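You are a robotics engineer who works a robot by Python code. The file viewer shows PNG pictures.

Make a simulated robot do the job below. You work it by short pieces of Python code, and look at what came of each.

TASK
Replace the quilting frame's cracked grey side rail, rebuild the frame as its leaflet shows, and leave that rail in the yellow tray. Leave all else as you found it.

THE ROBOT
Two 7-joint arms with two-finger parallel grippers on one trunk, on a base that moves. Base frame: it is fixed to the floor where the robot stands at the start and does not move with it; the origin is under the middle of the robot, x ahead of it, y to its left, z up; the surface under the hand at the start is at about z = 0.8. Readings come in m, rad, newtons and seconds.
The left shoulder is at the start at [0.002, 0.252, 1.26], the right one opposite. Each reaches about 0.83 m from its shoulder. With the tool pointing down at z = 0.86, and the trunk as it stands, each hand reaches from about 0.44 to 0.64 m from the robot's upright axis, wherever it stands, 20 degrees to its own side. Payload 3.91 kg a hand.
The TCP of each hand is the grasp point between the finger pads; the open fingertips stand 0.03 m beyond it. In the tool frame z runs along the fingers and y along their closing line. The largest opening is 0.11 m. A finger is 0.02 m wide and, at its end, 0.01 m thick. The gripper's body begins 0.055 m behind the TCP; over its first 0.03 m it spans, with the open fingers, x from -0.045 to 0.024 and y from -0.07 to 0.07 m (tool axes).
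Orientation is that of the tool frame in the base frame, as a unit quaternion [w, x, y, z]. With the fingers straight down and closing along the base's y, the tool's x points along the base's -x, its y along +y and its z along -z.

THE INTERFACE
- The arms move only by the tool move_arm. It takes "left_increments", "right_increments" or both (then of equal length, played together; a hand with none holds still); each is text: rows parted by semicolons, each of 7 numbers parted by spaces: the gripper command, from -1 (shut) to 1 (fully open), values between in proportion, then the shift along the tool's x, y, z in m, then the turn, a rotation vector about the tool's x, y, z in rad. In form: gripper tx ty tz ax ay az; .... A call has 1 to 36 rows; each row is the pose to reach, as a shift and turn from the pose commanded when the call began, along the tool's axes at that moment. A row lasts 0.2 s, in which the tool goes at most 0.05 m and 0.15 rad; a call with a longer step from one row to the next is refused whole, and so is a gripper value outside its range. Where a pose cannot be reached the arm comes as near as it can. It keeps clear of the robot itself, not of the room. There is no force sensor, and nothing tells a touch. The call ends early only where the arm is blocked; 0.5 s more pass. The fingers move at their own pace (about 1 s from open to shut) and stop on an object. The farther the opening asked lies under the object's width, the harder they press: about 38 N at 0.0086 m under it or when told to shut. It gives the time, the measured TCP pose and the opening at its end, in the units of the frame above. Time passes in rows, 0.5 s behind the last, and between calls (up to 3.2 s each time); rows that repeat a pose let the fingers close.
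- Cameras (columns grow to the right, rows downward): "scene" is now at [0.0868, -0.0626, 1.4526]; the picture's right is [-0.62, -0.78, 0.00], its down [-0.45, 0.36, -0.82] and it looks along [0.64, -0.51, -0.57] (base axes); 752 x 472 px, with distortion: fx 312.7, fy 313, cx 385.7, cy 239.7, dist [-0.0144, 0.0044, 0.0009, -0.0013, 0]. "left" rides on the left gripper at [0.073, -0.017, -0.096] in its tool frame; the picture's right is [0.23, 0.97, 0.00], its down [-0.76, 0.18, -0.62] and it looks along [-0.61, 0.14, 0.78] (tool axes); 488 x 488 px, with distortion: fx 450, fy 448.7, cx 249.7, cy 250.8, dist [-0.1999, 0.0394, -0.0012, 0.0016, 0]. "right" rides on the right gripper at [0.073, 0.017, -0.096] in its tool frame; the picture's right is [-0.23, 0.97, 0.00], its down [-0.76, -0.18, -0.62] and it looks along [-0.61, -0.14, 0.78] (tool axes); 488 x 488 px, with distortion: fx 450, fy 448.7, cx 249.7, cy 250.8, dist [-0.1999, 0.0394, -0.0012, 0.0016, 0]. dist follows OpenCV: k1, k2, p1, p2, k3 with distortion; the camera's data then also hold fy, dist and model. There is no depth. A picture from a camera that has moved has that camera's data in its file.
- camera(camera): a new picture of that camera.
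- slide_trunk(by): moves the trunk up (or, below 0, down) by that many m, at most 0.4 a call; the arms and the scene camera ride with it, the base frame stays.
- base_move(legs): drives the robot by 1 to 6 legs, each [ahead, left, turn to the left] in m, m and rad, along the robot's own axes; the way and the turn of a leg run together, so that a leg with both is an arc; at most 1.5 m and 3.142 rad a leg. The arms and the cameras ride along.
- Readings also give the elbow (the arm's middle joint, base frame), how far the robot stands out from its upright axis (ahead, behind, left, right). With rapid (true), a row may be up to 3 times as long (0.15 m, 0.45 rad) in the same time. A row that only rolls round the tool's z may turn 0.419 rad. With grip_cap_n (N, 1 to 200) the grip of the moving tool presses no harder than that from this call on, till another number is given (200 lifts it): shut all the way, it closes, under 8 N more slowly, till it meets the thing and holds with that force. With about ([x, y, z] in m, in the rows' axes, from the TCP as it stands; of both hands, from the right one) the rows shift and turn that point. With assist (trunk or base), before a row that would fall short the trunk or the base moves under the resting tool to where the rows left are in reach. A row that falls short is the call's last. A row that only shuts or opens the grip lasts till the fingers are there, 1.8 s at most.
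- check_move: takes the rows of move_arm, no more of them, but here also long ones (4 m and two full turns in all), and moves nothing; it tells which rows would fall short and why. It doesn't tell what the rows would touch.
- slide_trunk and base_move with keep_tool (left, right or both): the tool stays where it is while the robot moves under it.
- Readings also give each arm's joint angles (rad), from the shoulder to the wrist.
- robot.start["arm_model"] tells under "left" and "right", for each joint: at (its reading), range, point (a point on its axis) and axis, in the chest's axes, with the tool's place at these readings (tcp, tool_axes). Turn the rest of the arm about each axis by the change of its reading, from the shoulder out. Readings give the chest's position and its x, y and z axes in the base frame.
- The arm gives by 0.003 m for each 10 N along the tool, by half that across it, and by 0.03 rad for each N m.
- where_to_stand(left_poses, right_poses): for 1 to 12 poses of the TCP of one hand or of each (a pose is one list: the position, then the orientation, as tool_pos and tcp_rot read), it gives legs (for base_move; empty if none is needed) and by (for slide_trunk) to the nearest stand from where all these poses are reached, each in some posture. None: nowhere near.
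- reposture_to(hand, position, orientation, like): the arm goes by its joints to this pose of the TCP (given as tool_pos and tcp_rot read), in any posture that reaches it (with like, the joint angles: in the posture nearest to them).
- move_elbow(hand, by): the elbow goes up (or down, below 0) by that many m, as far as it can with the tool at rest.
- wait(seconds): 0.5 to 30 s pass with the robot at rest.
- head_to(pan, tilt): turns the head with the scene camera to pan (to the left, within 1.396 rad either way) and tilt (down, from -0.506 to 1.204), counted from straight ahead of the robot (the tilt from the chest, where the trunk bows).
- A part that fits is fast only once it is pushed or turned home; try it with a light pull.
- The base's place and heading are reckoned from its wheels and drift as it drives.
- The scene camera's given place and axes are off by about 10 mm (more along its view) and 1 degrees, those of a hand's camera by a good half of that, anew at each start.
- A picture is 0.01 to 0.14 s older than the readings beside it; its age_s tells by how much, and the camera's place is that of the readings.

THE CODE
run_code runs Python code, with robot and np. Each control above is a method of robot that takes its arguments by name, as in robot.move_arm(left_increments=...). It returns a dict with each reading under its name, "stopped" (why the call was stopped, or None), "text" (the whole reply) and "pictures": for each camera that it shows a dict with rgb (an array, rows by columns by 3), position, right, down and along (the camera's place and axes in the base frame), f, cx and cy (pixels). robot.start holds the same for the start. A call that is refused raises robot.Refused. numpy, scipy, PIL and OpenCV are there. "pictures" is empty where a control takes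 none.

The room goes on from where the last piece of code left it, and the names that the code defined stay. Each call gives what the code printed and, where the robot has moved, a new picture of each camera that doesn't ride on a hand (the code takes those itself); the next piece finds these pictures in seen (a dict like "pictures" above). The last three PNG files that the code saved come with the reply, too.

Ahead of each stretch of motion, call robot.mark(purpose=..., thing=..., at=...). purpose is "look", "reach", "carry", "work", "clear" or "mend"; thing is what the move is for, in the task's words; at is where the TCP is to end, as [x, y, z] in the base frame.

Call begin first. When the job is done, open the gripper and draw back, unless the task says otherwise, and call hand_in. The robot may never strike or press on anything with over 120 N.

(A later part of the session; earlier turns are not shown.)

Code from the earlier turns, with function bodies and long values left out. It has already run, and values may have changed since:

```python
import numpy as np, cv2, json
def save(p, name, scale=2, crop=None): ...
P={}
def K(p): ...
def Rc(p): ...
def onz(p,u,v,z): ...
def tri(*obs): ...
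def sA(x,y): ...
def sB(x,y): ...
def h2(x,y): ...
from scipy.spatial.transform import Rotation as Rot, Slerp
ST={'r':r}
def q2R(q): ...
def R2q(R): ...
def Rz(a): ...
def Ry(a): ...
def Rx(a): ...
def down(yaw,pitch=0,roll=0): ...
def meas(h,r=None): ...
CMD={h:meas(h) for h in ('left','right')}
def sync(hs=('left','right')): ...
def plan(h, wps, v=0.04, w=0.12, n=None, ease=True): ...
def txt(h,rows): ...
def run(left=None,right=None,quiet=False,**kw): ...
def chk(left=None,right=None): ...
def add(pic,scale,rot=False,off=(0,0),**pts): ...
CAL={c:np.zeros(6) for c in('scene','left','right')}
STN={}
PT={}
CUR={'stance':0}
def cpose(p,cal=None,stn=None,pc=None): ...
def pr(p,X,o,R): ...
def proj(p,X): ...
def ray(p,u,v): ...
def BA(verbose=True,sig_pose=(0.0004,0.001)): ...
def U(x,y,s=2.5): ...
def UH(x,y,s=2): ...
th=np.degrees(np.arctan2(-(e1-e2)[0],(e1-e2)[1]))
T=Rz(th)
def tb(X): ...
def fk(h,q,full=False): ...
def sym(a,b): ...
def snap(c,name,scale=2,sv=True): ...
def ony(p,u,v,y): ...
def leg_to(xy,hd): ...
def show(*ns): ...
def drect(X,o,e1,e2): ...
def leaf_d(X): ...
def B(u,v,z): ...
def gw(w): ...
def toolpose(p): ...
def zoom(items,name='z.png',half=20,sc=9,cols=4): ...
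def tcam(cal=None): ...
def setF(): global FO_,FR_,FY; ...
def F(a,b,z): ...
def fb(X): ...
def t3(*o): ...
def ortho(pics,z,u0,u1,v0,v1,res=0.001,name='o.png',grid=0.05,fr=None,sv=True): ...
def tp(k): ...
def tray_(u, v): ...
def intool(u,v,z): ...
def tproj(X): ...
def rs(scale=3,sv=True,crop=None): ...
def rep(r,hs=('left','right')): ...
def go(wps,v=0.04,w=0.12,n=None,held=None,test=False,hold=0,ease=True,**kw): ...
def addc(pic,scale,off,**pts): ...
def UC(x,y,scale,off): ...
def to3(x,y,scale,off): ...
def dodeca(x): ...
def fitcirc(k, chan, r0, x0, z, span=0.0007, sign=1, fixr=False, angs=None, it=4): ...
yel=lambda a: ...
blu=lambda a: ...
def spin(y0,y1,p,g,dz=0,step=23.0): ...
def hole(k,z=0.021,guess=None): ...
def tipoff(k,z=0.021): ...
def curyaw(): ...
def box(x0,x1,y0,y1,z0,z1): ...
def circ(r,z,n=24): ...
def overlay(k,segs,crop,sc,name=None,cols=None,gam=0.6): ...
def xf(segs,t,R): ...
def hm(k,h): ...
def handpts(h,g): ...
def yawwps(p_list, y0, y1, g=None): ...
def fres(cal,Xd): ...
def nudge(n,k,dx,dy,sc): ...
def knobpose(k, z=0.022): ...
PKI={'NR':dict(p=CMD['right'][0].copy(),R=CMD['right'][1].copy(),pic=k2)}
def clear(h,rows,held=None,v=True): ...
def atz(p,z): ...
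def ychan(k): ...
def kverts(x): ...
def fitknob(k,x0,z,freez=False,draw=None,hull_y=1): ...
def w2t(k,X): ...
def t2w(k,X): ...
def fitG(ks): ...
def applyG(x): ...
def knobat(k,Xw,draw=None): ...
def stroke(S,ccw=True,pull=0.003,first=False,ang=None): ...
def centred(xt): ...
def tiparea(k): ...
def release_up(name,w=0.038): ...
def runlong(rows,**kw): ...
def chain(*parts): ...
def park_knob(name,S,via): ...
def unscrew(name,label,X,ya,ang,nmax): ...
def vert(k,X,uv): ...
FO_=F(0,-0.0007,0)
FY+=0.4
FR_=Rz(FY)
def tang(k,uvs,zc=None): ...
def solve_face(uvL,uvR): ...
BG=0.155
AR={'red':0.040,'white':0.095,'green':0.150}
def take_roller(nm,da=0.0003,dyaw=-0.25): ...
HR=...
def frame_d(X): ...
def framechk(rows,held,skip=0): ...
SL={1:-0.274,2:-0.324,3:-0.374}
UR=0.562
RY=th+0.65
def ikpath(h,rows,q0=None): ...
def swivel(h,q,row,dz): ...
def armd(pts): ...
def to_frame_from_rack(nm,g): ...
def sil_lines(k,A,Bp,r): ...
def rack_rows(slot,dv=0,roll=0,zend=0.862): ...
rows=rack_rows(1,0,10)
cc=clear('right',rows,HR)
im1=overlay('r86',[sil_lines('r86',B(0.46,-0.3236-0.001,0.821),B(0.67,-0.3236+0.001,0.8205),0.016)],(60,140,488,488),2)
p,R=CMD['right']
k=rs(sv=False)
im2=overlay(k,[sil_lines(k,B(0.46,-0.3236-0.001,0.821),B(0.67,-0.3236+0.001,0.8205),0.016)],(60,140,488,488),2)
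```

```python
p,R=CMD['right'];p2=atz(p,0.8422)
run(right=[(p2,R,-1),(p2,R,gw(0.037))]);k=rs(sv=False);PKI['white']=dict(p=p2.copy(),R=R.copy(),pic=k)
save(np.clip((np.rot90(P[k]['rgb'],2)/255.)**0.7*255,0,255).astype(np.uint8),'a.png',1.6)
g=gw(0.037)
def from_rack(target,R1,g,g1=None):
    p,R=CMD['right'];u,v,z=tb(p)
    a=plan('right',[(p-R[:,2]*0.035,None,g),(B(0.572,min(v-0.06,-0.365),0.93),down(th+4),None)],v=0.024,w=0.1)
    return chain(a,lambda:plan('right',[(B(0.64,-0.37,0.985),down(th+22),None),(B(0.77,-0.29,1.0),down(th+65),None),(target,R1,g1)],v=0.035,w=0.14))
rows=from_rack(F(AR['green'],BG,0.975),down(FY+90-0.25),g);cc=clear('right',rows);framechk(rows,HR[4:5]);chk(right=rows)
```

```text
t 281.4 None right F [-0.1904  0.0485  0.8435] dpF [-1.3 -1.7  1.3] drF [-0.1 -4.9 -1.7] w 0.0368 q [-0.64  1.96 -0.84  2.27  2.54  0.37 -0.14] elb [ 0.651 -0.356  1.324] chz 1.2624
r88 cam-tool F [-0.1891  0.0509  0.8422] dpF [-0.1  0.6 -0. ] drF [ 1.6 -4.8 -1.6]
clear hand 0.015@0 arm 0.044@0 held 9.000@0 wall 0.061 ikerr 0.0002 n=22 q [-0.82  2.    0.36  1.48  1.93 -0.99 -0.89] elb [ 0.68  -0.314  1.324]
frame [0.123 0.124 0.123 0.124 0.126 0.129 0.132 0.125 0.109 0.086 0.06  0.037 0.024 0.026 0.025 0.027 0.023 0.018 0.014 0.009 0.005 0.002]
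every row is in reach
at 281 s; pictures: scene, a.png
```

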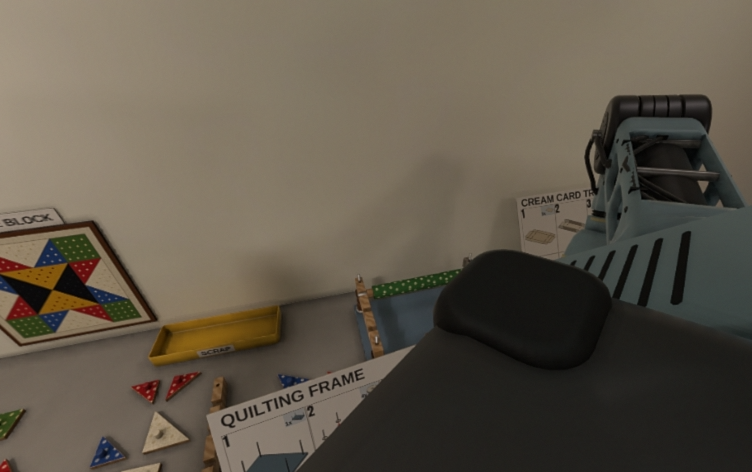

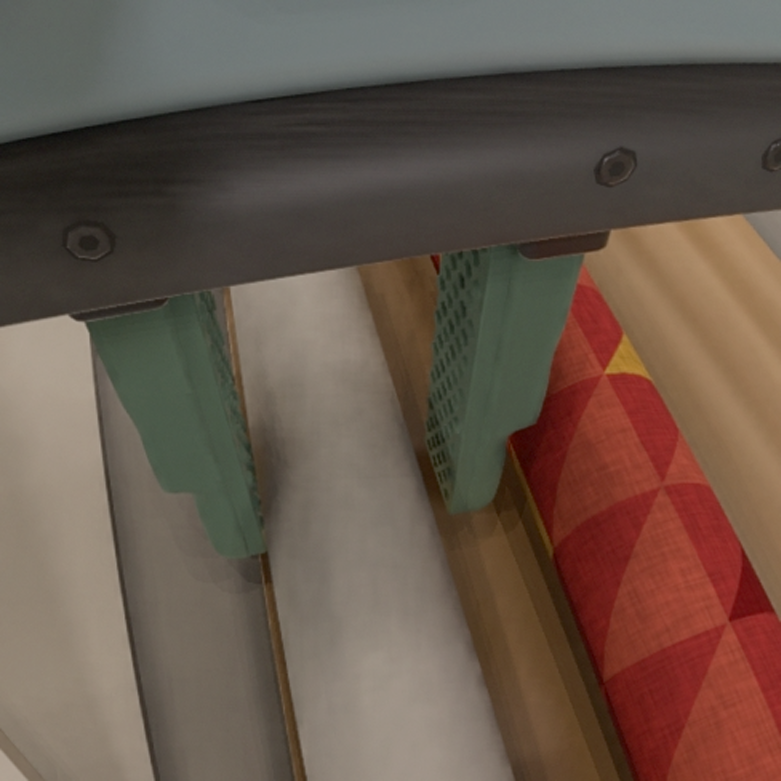

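```python
robot.mark(purpose="reach", thing="green roller", at=F(AR['green'],BG,0.923).tolist())
r=run(right=rows);k=rs(sv=False)
overlay(k,[sil_lines(k,F(0.15,0.02,0.903),F(0.15,0.28,0.903),0.016)],(0,100,488,488),2.2,'a.png');
```

```text
t 286.4 None right F [0.1494 0.156  0.9756] dpF [-0.6  1.   0.6] drF [4.  1.9 2.8] w 0.0368 q [-0.78  2.03  0.29  1.49  1.98 -0.96 -0.91] elb [ 0.684 -0.306  1.335] chz 1.2622
r89 cam-tool F [0.1492 0.1549 0.9759] dpF [-0.8 -0.1  0.9] drF [5.  4.7 3.8]
at 286 s; pictures: scene, a.png
```

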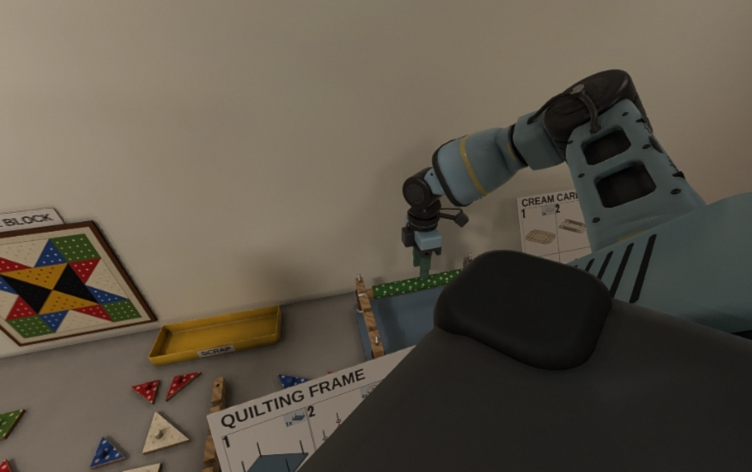

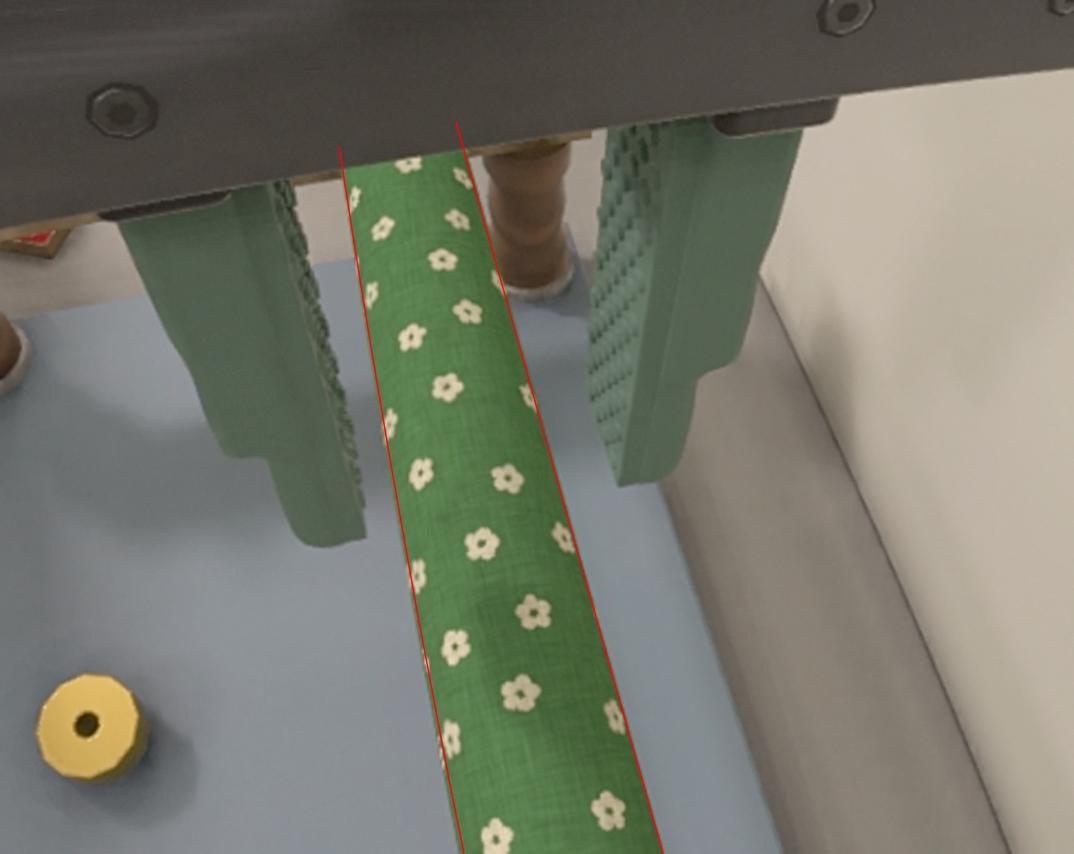

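```python
take_roller('green',da=0.0)
def rack_rows3(zend=0.862):
    p=CMD['right'][0]
    a=plan('right',[(atz(p,0.975),None,None),(B(tb(p)[0]-0.02,-0.22,0.995),down(th+85),None),(B(0.78,-0.32,0.995),down(th+62),None),(B(0.69,-0.39,0.99),down(th+25),None),(B(0.60,-0.39,0.975),down(th+3),None)],v=0.035,w=0.14)
    return chain(a,lambda:plan('right',[(B(UR,-0.378,0.93),down(RY),None),(B(UR,SL[3],0.90),None,None),(B(UR,SL[3],zend),None,None)],v=0.024,w=0.1))
rows=rack_rows3();cc=clear('right',rows,HR);framechk(rows,HR);chk(right=rows)
print([round(float((1.02-((p+HR[:,:3]@R.T)@T)[:,0]-HR[:,3]).min()),3) for p,R,g in rows])
```

```text
clear hand 0.188@3 arm 0.150@3 held 9.000@0 wall 0.061 ikerr 0.0001 n=4 q [-0.98  2.07  0.35  1.42  2.02 -0.83 -0.93] elb [ 0.695 -0.289  1.31 ]
t 287.6 None right F [0.1491 0.1561 0.9236] dpF [-0.9  1.1  0.6] drF [4.  1.9 2.8] w 0.0368 q [-0.98  2.06  0.35  1.42  2.01 -0.84 -0.93] elb [ 0.696 -0.292  1.309] chz 1.2622
t 288.2 None right F [0.1491 0.1559 0.9237] dpF [-0.9  0.9  0.7] drF [4.  1.9 2.8] w 0.0309 q [-0.98  2.06  0.35  1.42  2.01 -0.84 -0.93] elb [ 0.695 -0.289  1.31 ] chz 1.2622
r90 cam-tool F [0.1496 0.1552 0.923 ] dpF [-0.4  0.2 -0. ] drF [3.5 4.7 4.2]
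clear hand 0.188@0 arm 0.151@0 held 9.000@0 wall 0.061 ikerr 0.0001 n=4 q [-0.92  2.06  0.33  1.45  2.   -0.88 -0.92] elb [ 0.691 -0.296  1.318]
t 289.4 None right F [0.1493 0.1551 0.9413] dpF [-0.7  0.1  0.3] drF [4.  1.9 2.8] w 0.0309 q [-0.91  2.05  0.33  1.45  1.99 -0.89 -0.92] elb [ 0.689 -0.3    1.317] chz 1.2622
r91 cam-tool F [0.1495 0.155  0.9412] dpF [-0.5 -0.   0.2] drF [4.7 4.1 3.3]
clear hand 0.097@22 arm 0.104@22 held 0.052@2 wall 0.061 ikerr 0.0002 n=23 q [-0.5   2.02 -1.13  2.19  2.41  0.33 -0.07] elb [ 0.642 -0.359  1.35 ]
frame [-0.019  0.002  0.019  0.023  0.023  0.023  0.023  0.022  0.021  0.02   0.019  0.018  0.015  0.011  0.014  0.022  0.016  0.016  0.02   0.02   0.019
  0.019  0.019]
every row is in reach
[0.096, 0.107, 0.114, 0.123, 0.135, 0.145, 0.156, 0.163, 0.165, 0.168, 0.174, 0.181, 0.197, 0.222, 0.249, 0.262, 0.27, 0.283, 0.297, 0.3, 0.3, 0.3, 0.3]
at 289 s; pictures: scene, a.png
```

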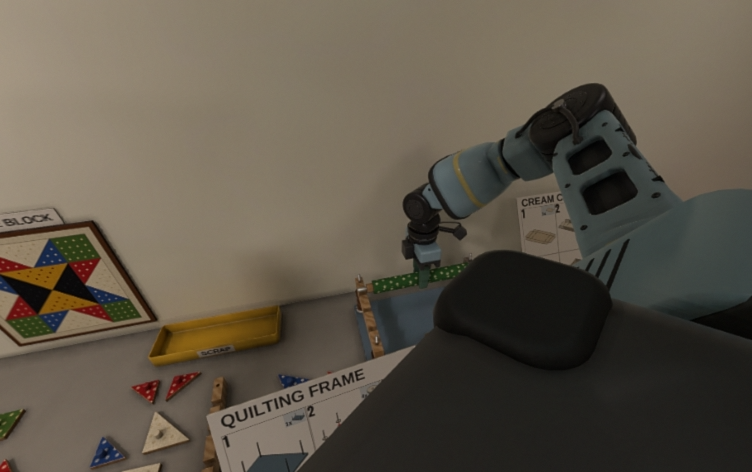

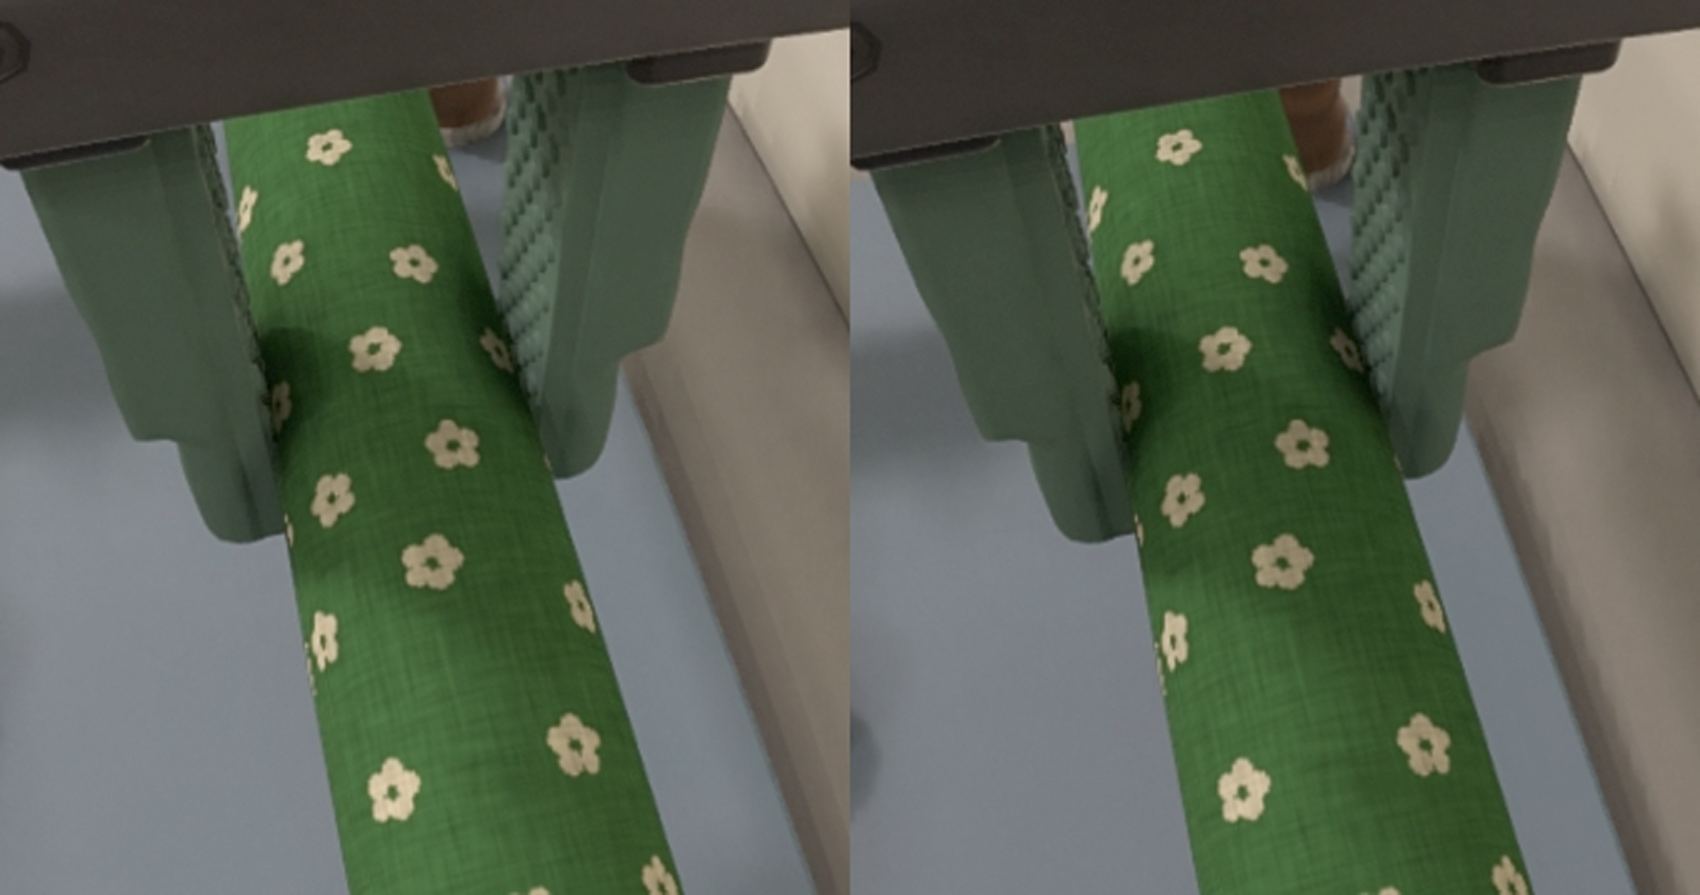

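```python
robot.mark(purpose="carry", thing="green roller", at=B(UR,SL[3],0.842).tolist())
r=run(right=rows);k=rs(sv=False)
im1=overlay(k,[sil_lines(k,B(0.46,-0.3236-0.001,0.821),B(0.67,-0.3236+0.001,0.8205),0.016)],(0,140,488,488),1.8)
assert not r['stopped']
p,R=CMD['right']
r=go([(atz(p,0.8425),None,None)],v=0.007,held=HR);k=rs(sv=False)
im2=overlay(k,[sil_lines(k,B(0.46,-0.3236-0.001,0.821),B(0.67,-0.3236+0.001,0.8205),0.016)],(0,140,488,488),1.8)
save(np.hstack([im1,im2]),'a.png',1)
```

```text
t 294.5 None right F [-0.1904 -0.0475  0.8629] dpF [ 0.9 -1.4  0.9] drF [1.3 6.2 1.7] w 0.0309 q [-0.44  2.01 -1.17  2.19  2.44  0.3  -0.11] elb [ 0.637 -0.363  1.352] chz 1.2622
r92 cam-tool F [-0.1913 -0.0461  0.8616] dpF [ 0.  -0.  -0.4] drF [5.1 2.8 2.2]
clear hand 0.096@3 arm 0.100@3 held 0.132@3 wall 0.406 ikerr 0.0001 n=4 q [-0.53  1.96 -1.09  2.15  2.51  0.33 -0.17] elb [ 0.64  -0.369  1.331]
t 295.6 None right F [-0.1915 -0.047   0.8432] dpF [-0.1 -0.9  0.7] drF [1.3 6.2 1.7] w 0.0309 q [-0.52  1.96 -1.09  2.14  2.49  0.32 -0.16] elb [ 0.639 -0.371  1.331] chz 1.2621
r93 cam-tool F [-0.1918 -0.0469  0.8418] dpF [-0.4 -0.9 -0.7] drF [0.9 4.1 1.5]
at 296 s; pictures: scene, a.png
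```

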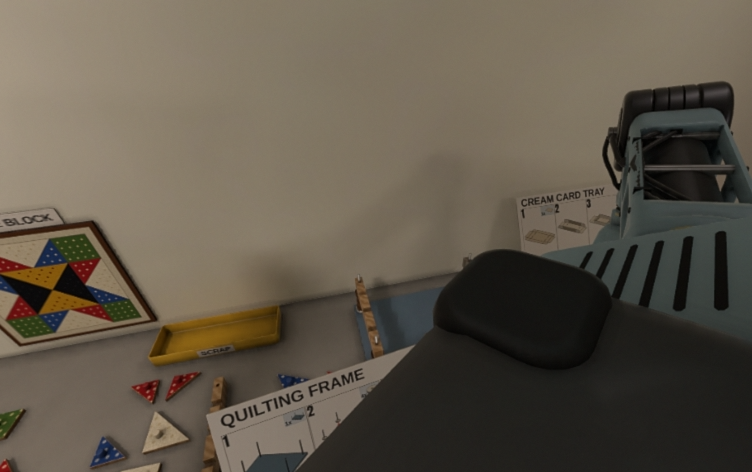

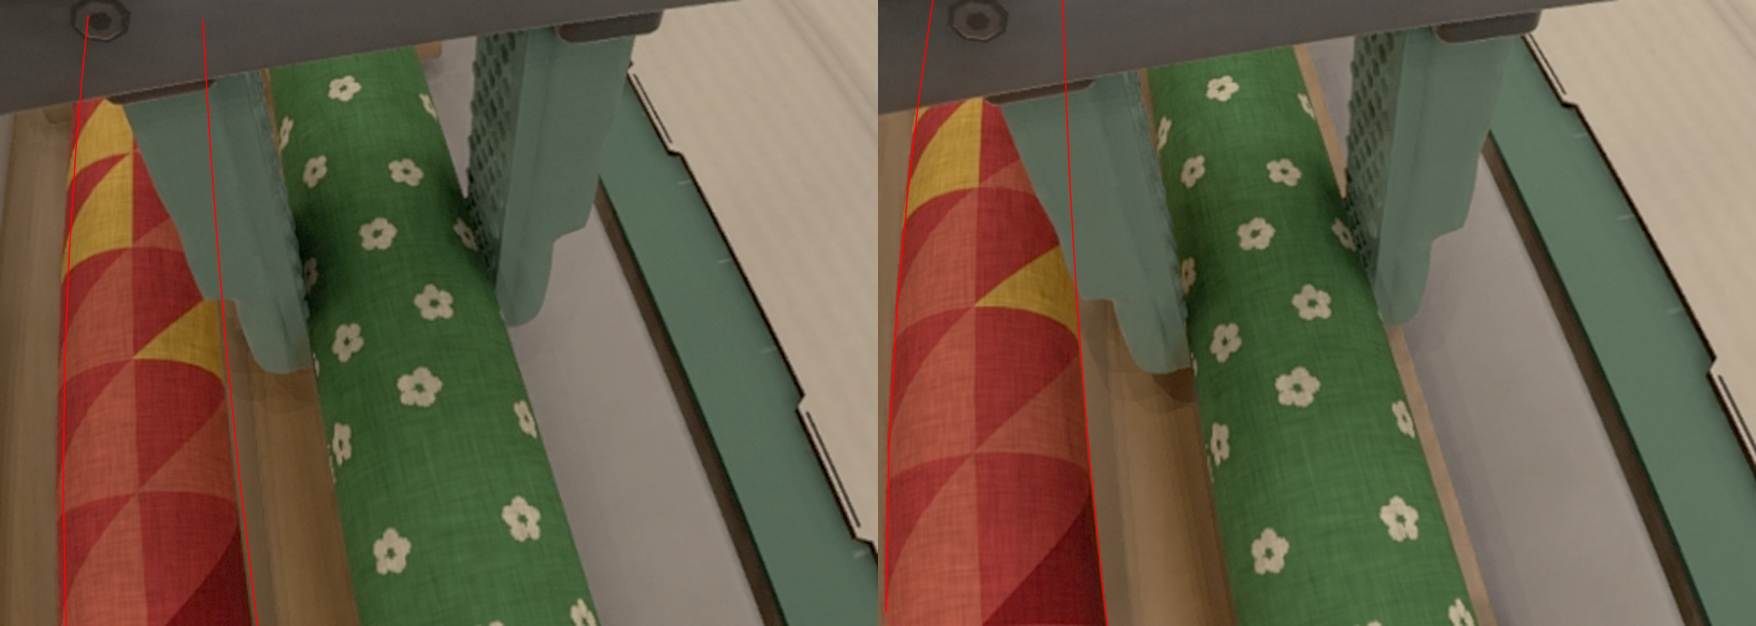

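```python
p,R=CMD['right'];p2=atz(p,0.8415)
run(right=[(p2,R,-1),(p2,R,gw(0.038))]);k=rs(sv=False);PKI['green']=dict(p=p2.copy(),R=R.copy(),pic=k)
print(ST['r']['text'])
for kk in ['scene','s1','s2','s3','s4','s5','s6','s7']: print(kk,P[kk]['stance'] if 'stance' in P[kk] else None,P[kk]['rd']['robot x, y, heading'] if 'rd' in P[kk] else None,np.round(P[kk]['along'],2))
im=np.vstack([np.hstack([P[a]['rgb'],P[b]['rgb']]) for a,b in(('scene','s1'),('s2','s3'))]);save(np.clip((im/255.)**0.7*255,0,255).astype(np.uint8),'a.png',1.3)
snap('left','l6',2)
```

```text
t 296.3 None right F [-0.1919 -0.0459  0.842 ] dpF [-0.6  0.1  0.5] drF [-1.5 -4.2  4. ] w 0.0378 q [-0.52  1.95 -1.09  2.14  2.5   0.33 -0.17] elb [ 0.64  -0.37   1.331] chz 1.2622
r94 cam-tool F [-0.1914 -0.0481  0.8422] dpF [-0.1 -2.   0.7] drF [-0.8 -4.6  1.4]
t: 296.3
left_tool_pos: [0.6246, 0.3296, 1.2204]
left_tcp_rot: [-0.001, 0.042, 0.999, -0.001]
left_width: 0.1097
left_joint angles: [1.936, 0.644, -1.468, 1.58, -1.37, 1.815, -2.602]
left_elbow: [0.3651, 0.4797, 1.3282]
right_tool_pos: [0.4383, -0.5127, 0.842]
right_tcp_rot: [0.002, 0.13, 0.992, -0.001]
right_width: 0.0378
right_joint angles: [-0.525, 1.953, -1.087, 2.145, 2.499, 0.332, -0.168]
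right_elbow: [0.5151, -0.5309, 1.3305]
right joints allow a turn about the tool's z of: [3.491, -3.316]
trunk travel left (down, up): [-0.513, 0.001]
robot x, y, heading: [0.2507, -0.0128, 0.346]
stands out: [0.522, 0.28, 0.498, 0.636]
chest position: [0.2355, -0.0238, 1.2622]
chest axes: [[0.9333, 0.3374, -0.1231], [-0.34, 0.9404, 0.0], [0.1157, 0.0419, 0.9924]]
head pan, tilt: [-0.85, 0.618]
scene 0 [0.0015, 0.0007, -0.003] [ 0.64 -0.51 -0.57]
s1 0 [0.0015, 0.0007, -0.003] [ 0.71  0.18 -0.68]
s2 0 [0.0015, 0.0007, -0.003] [ 0.74 -0.19 -0.64]
s3 0 [0.0015, 0.0007, -0.003] [ 0.35 -0.09 -0.93]
s4 1 [0.2505, -0.0128, 0.346] [ 0.71 -0.39 -0.58]
s5 1 [0.2507, -0.0128, 0.346] [ 0.71 -0.39 -0.58]
s6 1 [0.2507, -0.0128, 0.346] [ 0.71 -0.39 -0.58]
s7 1 [0.2507, -0.0128, 0.346] [ 0.71 -0.39 -0.58]
at 296 s; pictures: scene, a.png, l6.png
```

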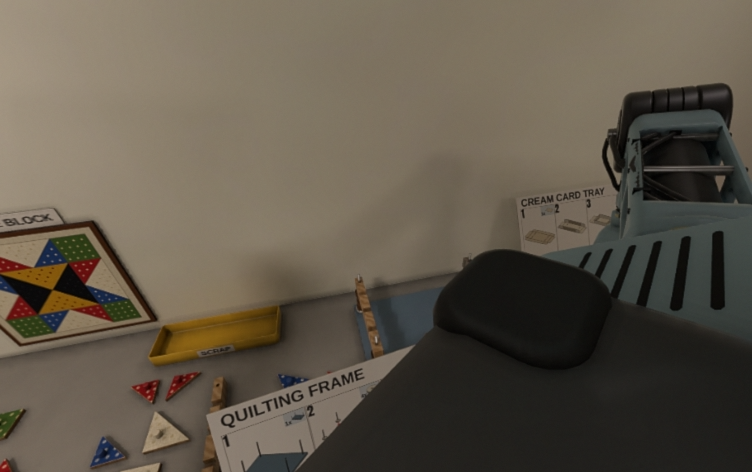

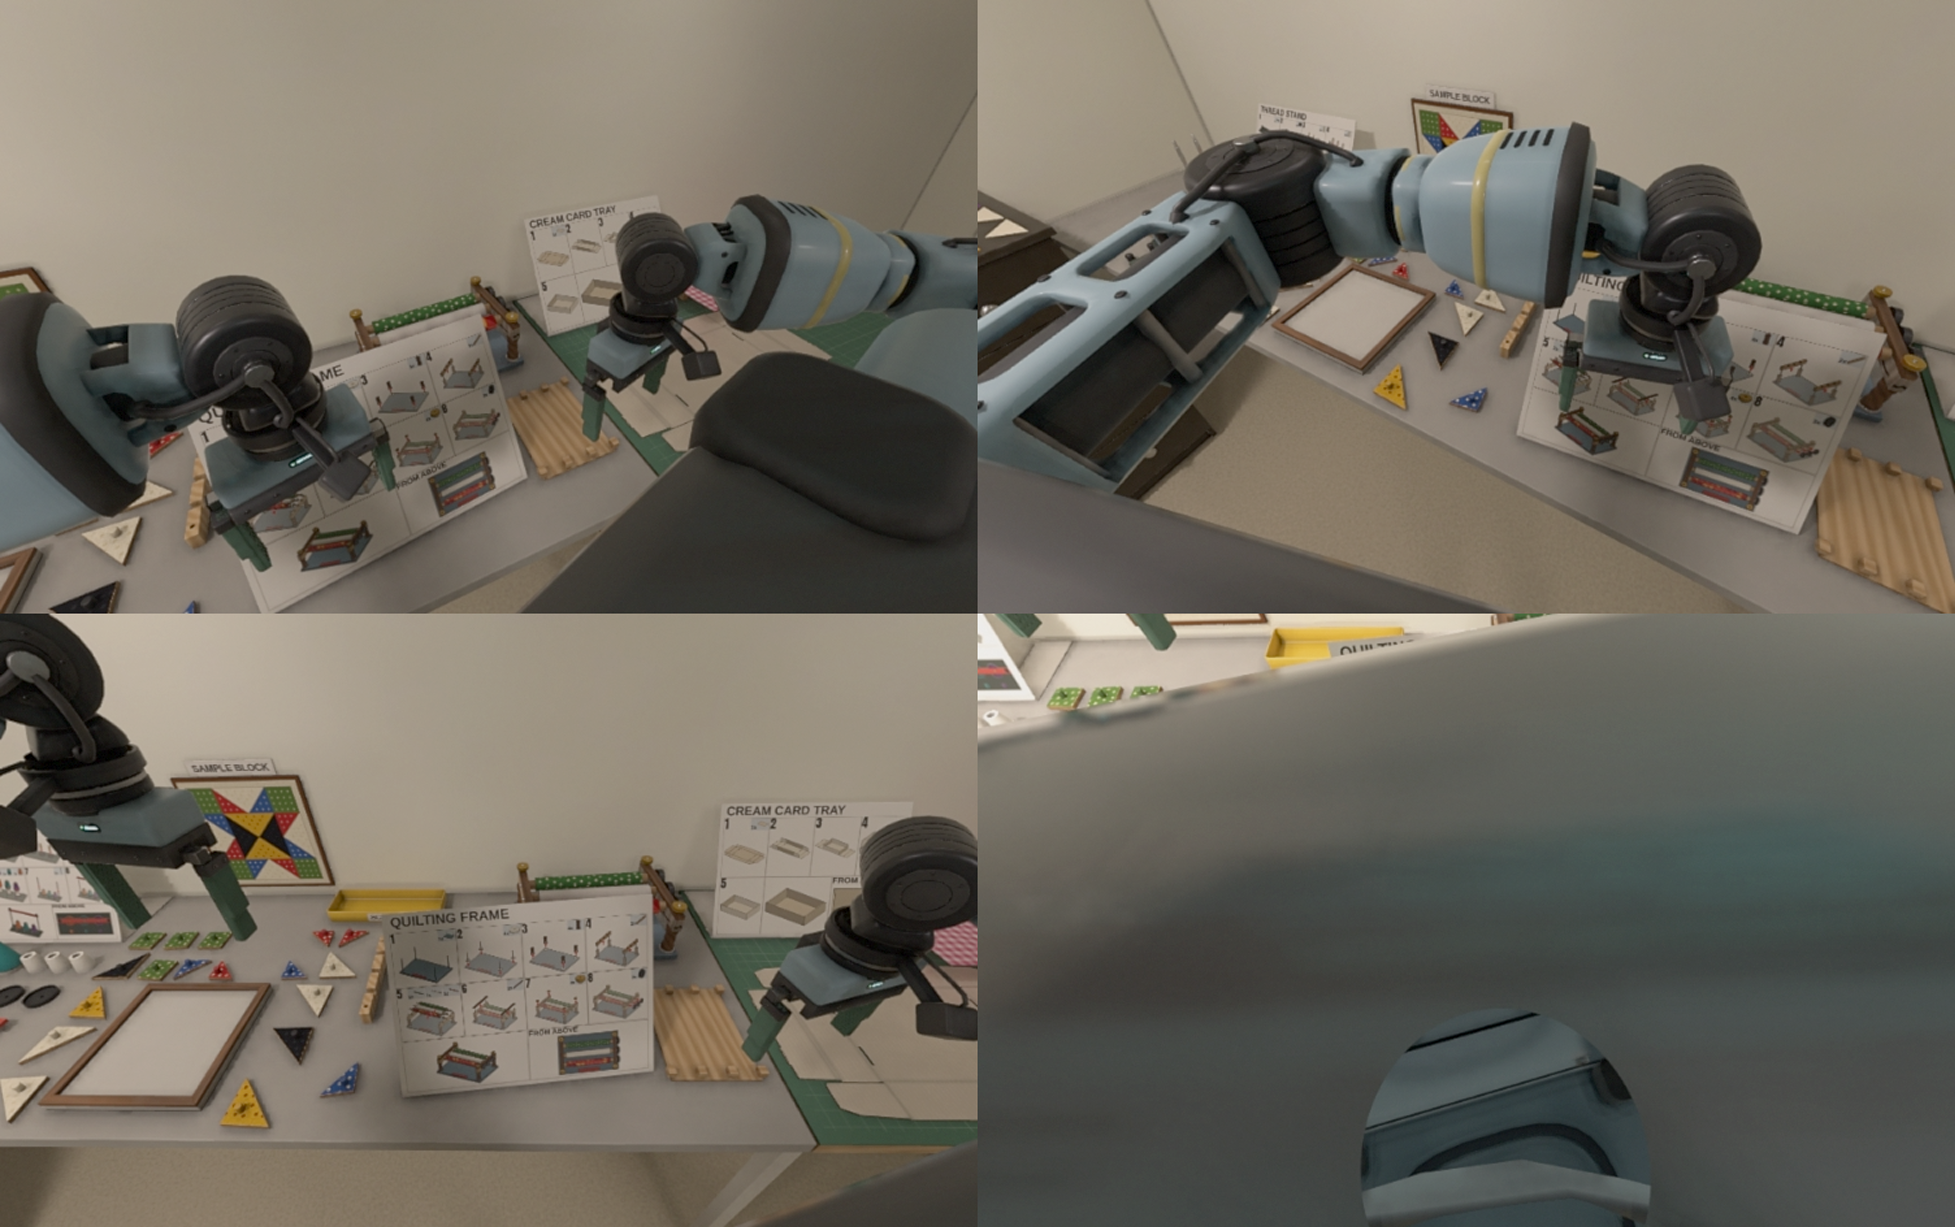

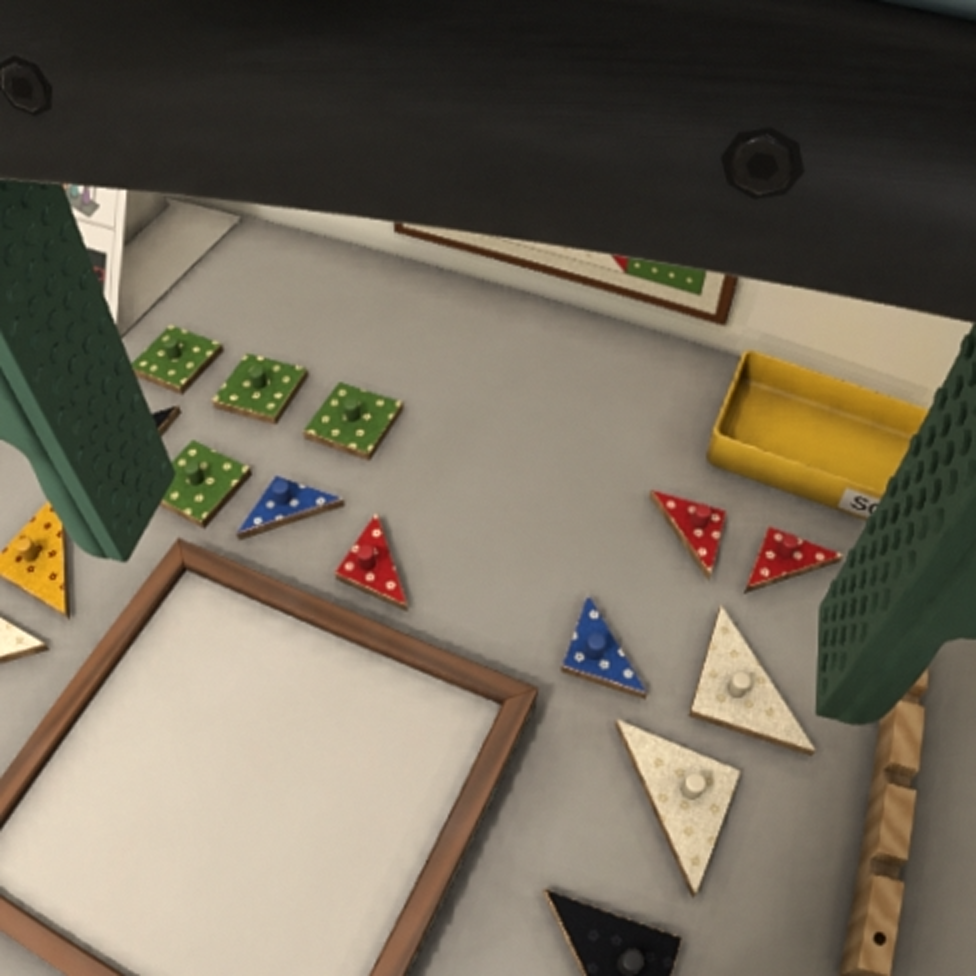

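```python
print(STN,CAL,CUR)
for px in[(1215,432),(1140,498)]: print('cab floor',tb(onz('s1',(px[0]-977.6)/1.3,px[1]/1.3,0)))
print('cab top',tb(onz('s1',(1052-977.6)/1.3,230/1.3,0.75)))
print(tb(np.array([0.6246, 0.3296, 1.2204])),tb(np.array([0.3651, 0.4797, 1.3282])))
print({k:np.round(tb(v),3).tolist() for k,v in PT.items()})
```

```text
{0: array([ 0.001 , -0.0026,  0.0089])} {'scene': array([-0.0012,  0.0077,  0.0015,  0.0126, -0.0122,  0.025 ]), 'left': array([-0.0024,  0.0006,  0.0012, -0.001 ,  0.0145, -0.0061]), 'right': array([-0.0066,  0.0041, -0.0074, -0.0023,  0.0025, -0.0036])} {'stance': 1}
cab floor [ 0.2957  1.4441 -0.    ]
cab floor [-0.0042  1.4384  0.    ]
cab top [0.3903 1.9277 0.75  ]
[0.5112 0.4873 1.2204] [0.2206 0.561  1.3282]
{'lfTL': [0.58, 0.211, 1.067], 'lfBL': [0.431, 0.193, 0.807], 'b1': [0.493, 0.285, 0.81], 'b2': [0.43, 0.33, 0.809], 'b3': [0.44, 0.276, 0.805], 'k1': [0.488, 0.388, 0.808], 'k2': [0.566, 0.393, 0.81], 'hN': [0.598, 0.296, 0.832], 'hF': [0.786, 0.312, 0.833], 'r1': [0.845, 0.366, 0.812], 'r2': [0.795, 0.422, 0.81], 'c1': [0.773, 0.434, 0.811], 'c2': [0.7, 0.353, 0.809], 'trFL': [0.897, 0.48, 0.835], 'k3': [0.562, 0.47, 0.809], 'c3': [0.695, 0.431, 0.811], 'd1': [0.671, 0.47, 0.812], 'd2': [0.67, 0.392, 0.81], 'd3': [0.593, 0.395, 0.807], 'y1': [0.46, 0.468, 0.808], 'y2': [0.382, 0.471, 0.804], 'f1': [0.668, 0.522, 0.818], 'f2': [0.405, 0.515, 0.817], 'lfBR': [0.485, -0.224, 0.804], 'lfTR': [0.632, -0.205, 1.067], 'pN1': [0.478, -0.25, 0.819], 'pN2': [0.48, -0.3, 0.818], 'pN3': [0.481, -0.351, 0.815], 'pN4': [0.48, -0.4, 0.819], 'pF2': [0.659, -0.298, 0.817], 'pF3': [0.659, -0.348, 0.818], 'pF4': [0.66, -0.397, 0.818], 'kFL': [0.932, -0.007, 0.938], 'kFR': [0.964, -0.305, 0.936], 'kNR': [0.776, -0.324, 0.936], 'pF1': [0.658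, -0.248, 0.818], 'trFR': [0.882, 0.197, 0.844], 'kNL': [0.746, -0.025, 0.937], 'bNR': [0.758, -0.345, 0.804], 'lab1': [0.76, -0.114, 0.815], 'lab3': [0.75, -0.236, 0.816], 'lab4': [0.771, -0.234, 0.815], 't1': [0.775, 0.087, 0.81], 'ccBL': [0.828, -0.447, 0.805], 'trBL': [0.989, 0.477, 0.835], 'bb1': [0.744, 0.517, 0.811], 'bb2': [0.697, 0.46, 0.809], 'bb3': [0.691, 0.514, 0.81], 'cd1': [0.876, -0.488, 0.892], 'cd2': [0.865, -0.459, 0.875], 'cd3': [0.856, -0.52, 0.853], 'cd4': [0.848, -0.519, 0.843], 'cd5': [0.861, -0.462, 0.857], 'tbk': [1.026, -0.427, 0.802], 'yt1': [0.81, -0.245, 0.921], 'yt2': [0.811, -0.269, 0.923], 'yt3': [0.794, -0.271, 0.908], 'fl1': [0.919, -0.268, 0.922], 'fl2': [0.91, -0.271, 0.918], 'fl3': [0.912, -0.253, 0.922], 'fl4': [0.904, -0.253, 0.913], 'fl5': [0.905, -0.234, 0.916], 'fl6': [0.913, -0.221, 0.921], 'fl7': [0.903, -0.207, 0.917], 'fl8': [0.909, -0.185, 0.921], 'cRt': [0.759, -0.334, 0.919], 'cLt': [0.758, -0.316, 0.919], 'cRb': [0.759, -0.334, 0.911], 'cLb': [0.757, -0.317, 0.91], 'rRb': [0.758, -0.335, 0.882], 'rLb': [0.757, -0.317, 0.879], 'kv1': [0.763, -0.318, 0.936], 'kv2': [0.762, -0.325, 0.934], 'kv3': [0.79, -0.322, 0.935], 'kv4': [0.789, -0.33, 0.934], 'kb1': [0.763, -0.318, 0.926], 'kb2': [0.763, -0.326, 0.923], 'mA': [0.778, -0.469, 0.799], 'mB': [0.753, -0.469, 0.798], 'cb1': [0.667, -0.46, 0.802], 'lst': [0.675, -0.201, 0.802]}
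at 296 s; pictures: none, as the robot has not moved
```

```python
AG=0.041
p,R=CMD['right'];u,v,z=tb(p)
rows=chain(lambda:plan('right',[(B(u,v,0.878),None,None),(B(0.60,-0.36,0.94),down(FY),None),(B(0.68,-0.335,0.988),None,gw(0.032)),(F(AG-0.02,0,0.99),None,None),(F(AG,0,0.98),None,None)],v=0.03,w=0.1))
cc=clear('right',rows);framechk(rows,HR[4:5]);chk(right=rows)
robot.mark(purpose="reach", thing="cracked grey side rail", at=F(AG,0,0.915).tolist())
r=run(right=rows);k=rs(2)
```

```text
clear hand 0.074@6 arm 0.096@4 held 9.000@0 wall 0.175 ikerr 0.0001 n=12 q [-0.2   2.22 -0.77  1.82  2.44 -0.51  0.14] elb [ 0.623 -0.331  1.427]
frame [0.125 0.122 0.114 0.112 0.102 0.078 0.057 0.037 0.021 0.018 0.013 0.007]
every row is in reach
t 299.2 None right F [ 0.0402 -0.0009  0.9808] dpF [-0.8 -0.9  0.8] drF [ 7.4  5.  -4.4] w 0.0319 q [-0.18  2.2  -0.78  1.81  2.41 -0.53  0.16] elb [ 0.618 -0.336  1.423] chz 1.2622
r95 cam-tool F [ 0.0422 -0.0005  0.9804] dpF [ 1.2 -0.5  0.4] drF [ 7.2  4.4 -3.7]
at 299 s; pictures: scene, r95.png
```

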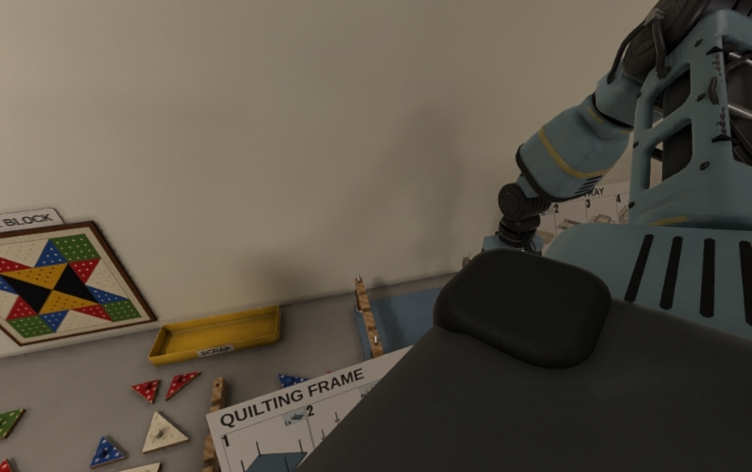

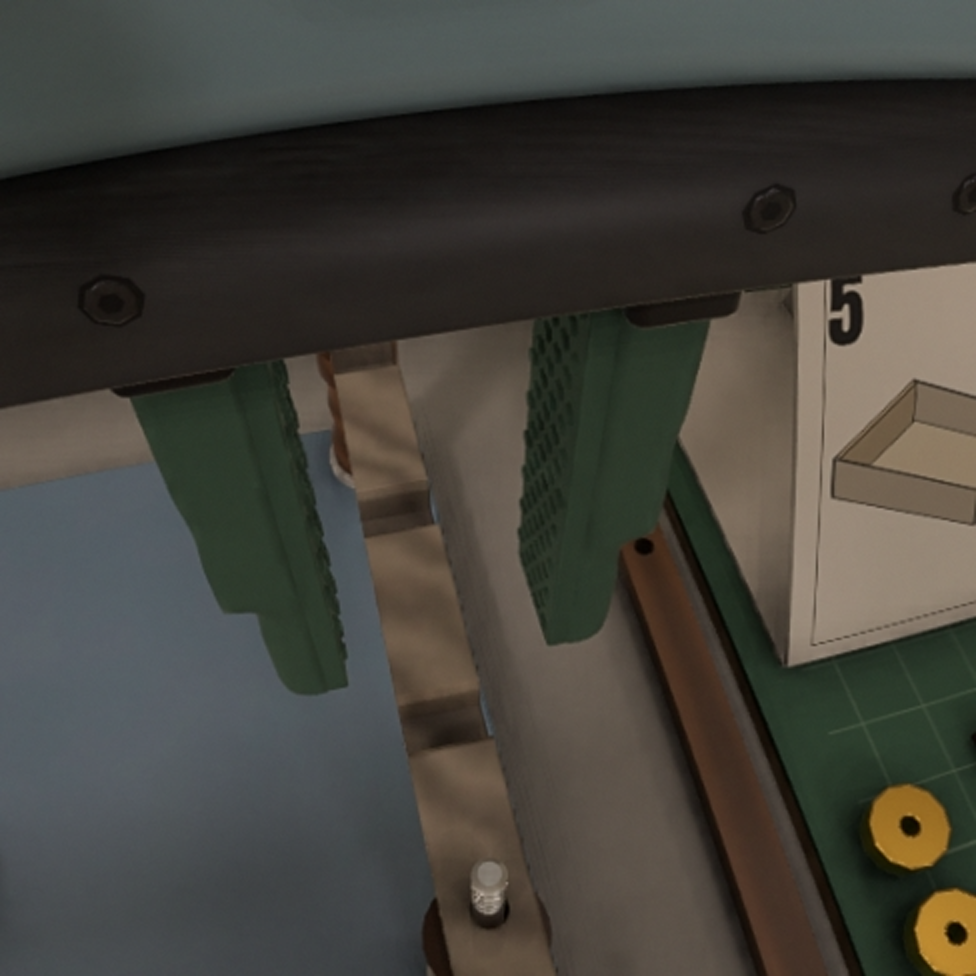

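```python
def circ(c,r,n=24): 
    a=np.linspace(0,2*np.pi,n+1);X=np.array(c)+r*np.stack([np.cos(a),np.sin(a),0*a],1);return list(zip(X[:-1],X[1:]))
def railsegs(z=0.909):
    s=[(np.array([-0.018,y,z]),np.array([0.208,y,z])) for y in(-0.009,0.009)]
    for a in(0.04,0.095,0.15):
        for d in(-0.0065,0.0065): s.append((np.array([a+d,-0.009,z]),np.array([a+d,0.009,z])))
    return s
overlay('r95',[xf(railsegs(),FO_,FR_),circ(F(0,0,0.9355),0.002)+circ(F(0,0,0.909),0.004)],(130,160,330,488),4,'a.png');
zoom([('r95',UH(489,893))],half=30,sc=12,cols=1)
```

```text
at 299 s; pictures: a.png, z.png
```

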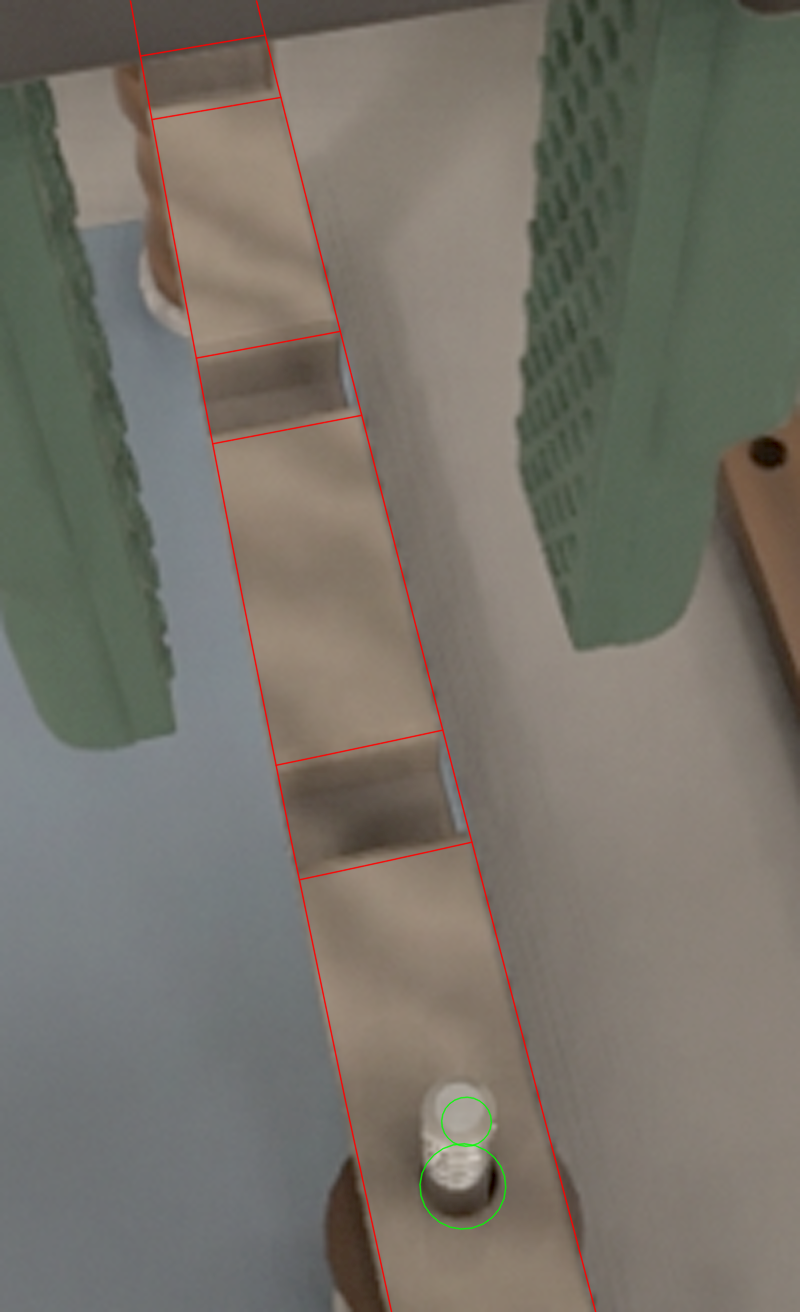

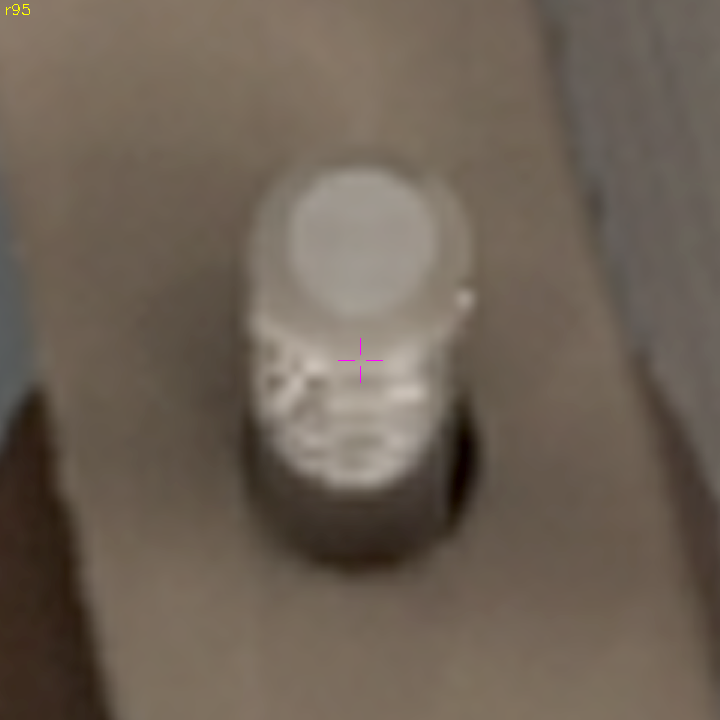

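```python
def err(ks=None):
    # mean measured minus commanded (world): shift, rotation vector
    ps=[meas('right')]+([tp(k) for k in ks] if ks else [])
    return np.mean([t-CMD['right'][0] for t,R in ps],0),np.mean([Rot.from_matrix(R@CMD['right'][1].T).as_rotvec() for t,R in ps],0)
def RV(v): return Rot.from_rotvec(v).as_matrix()
dp,dr=err(['r95'])
p=F(AG,0.0003,0.915);R=RV(-dr*0.8)@down(FY)
r=go([(p+[0,0,0.025],R,gw(0.028)),(p,None,None)],v=0.018);k=rs(sv=False)
dp,dr=err([k]);print('true vs wanted',FR_.T@(CMD['right'][0]+dp-F(AG,0,0.915))*1e3,FR_.T@Rot.from_matrix(RV(dr)@CMD['right'][1]@down(FY).T).as_rotvec()*1e3)
overlay(k,[xf(railsegs(),FO_,FR_),circ(F(0,0,0.9355),0.002)+circ(F(0,0,0.909),0.004)],(60,140,400,488),3,'a.png');
```

```text
clear hand 0.105@1 arm 0.128@4 held 9.000@0 wall 0.175 ikerr 0.0000 n=5 q [-0.42  2.1  -0.64  1.74  2.32 -0.41  0.24] elb [ 0.649 -0.335  1.378]
t 300.6 None right F [ 0.0416 -0.0008  0.9162] dpF [ 0.6 -1.1  1.2] drF [ 2.4 -0.7  4.5] w 0.0279 q [-0.4   2.09 -0.64  1.74  2.29 -0.43  0.25] elb [ 0.647 -0.34   1.378] chz 1.2622
r96 cam-tool F [0.0412 0.0001 0.9154] dpF [ 0.2 -0.2  0.4] drF [ 2.8 -0.1  3.5]
true vs wanted [ 0.3966 -0.3752  0.8185] [-3.2714 -4.1799  7.2188]
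at 301 s; pictures: scene, a.png
```

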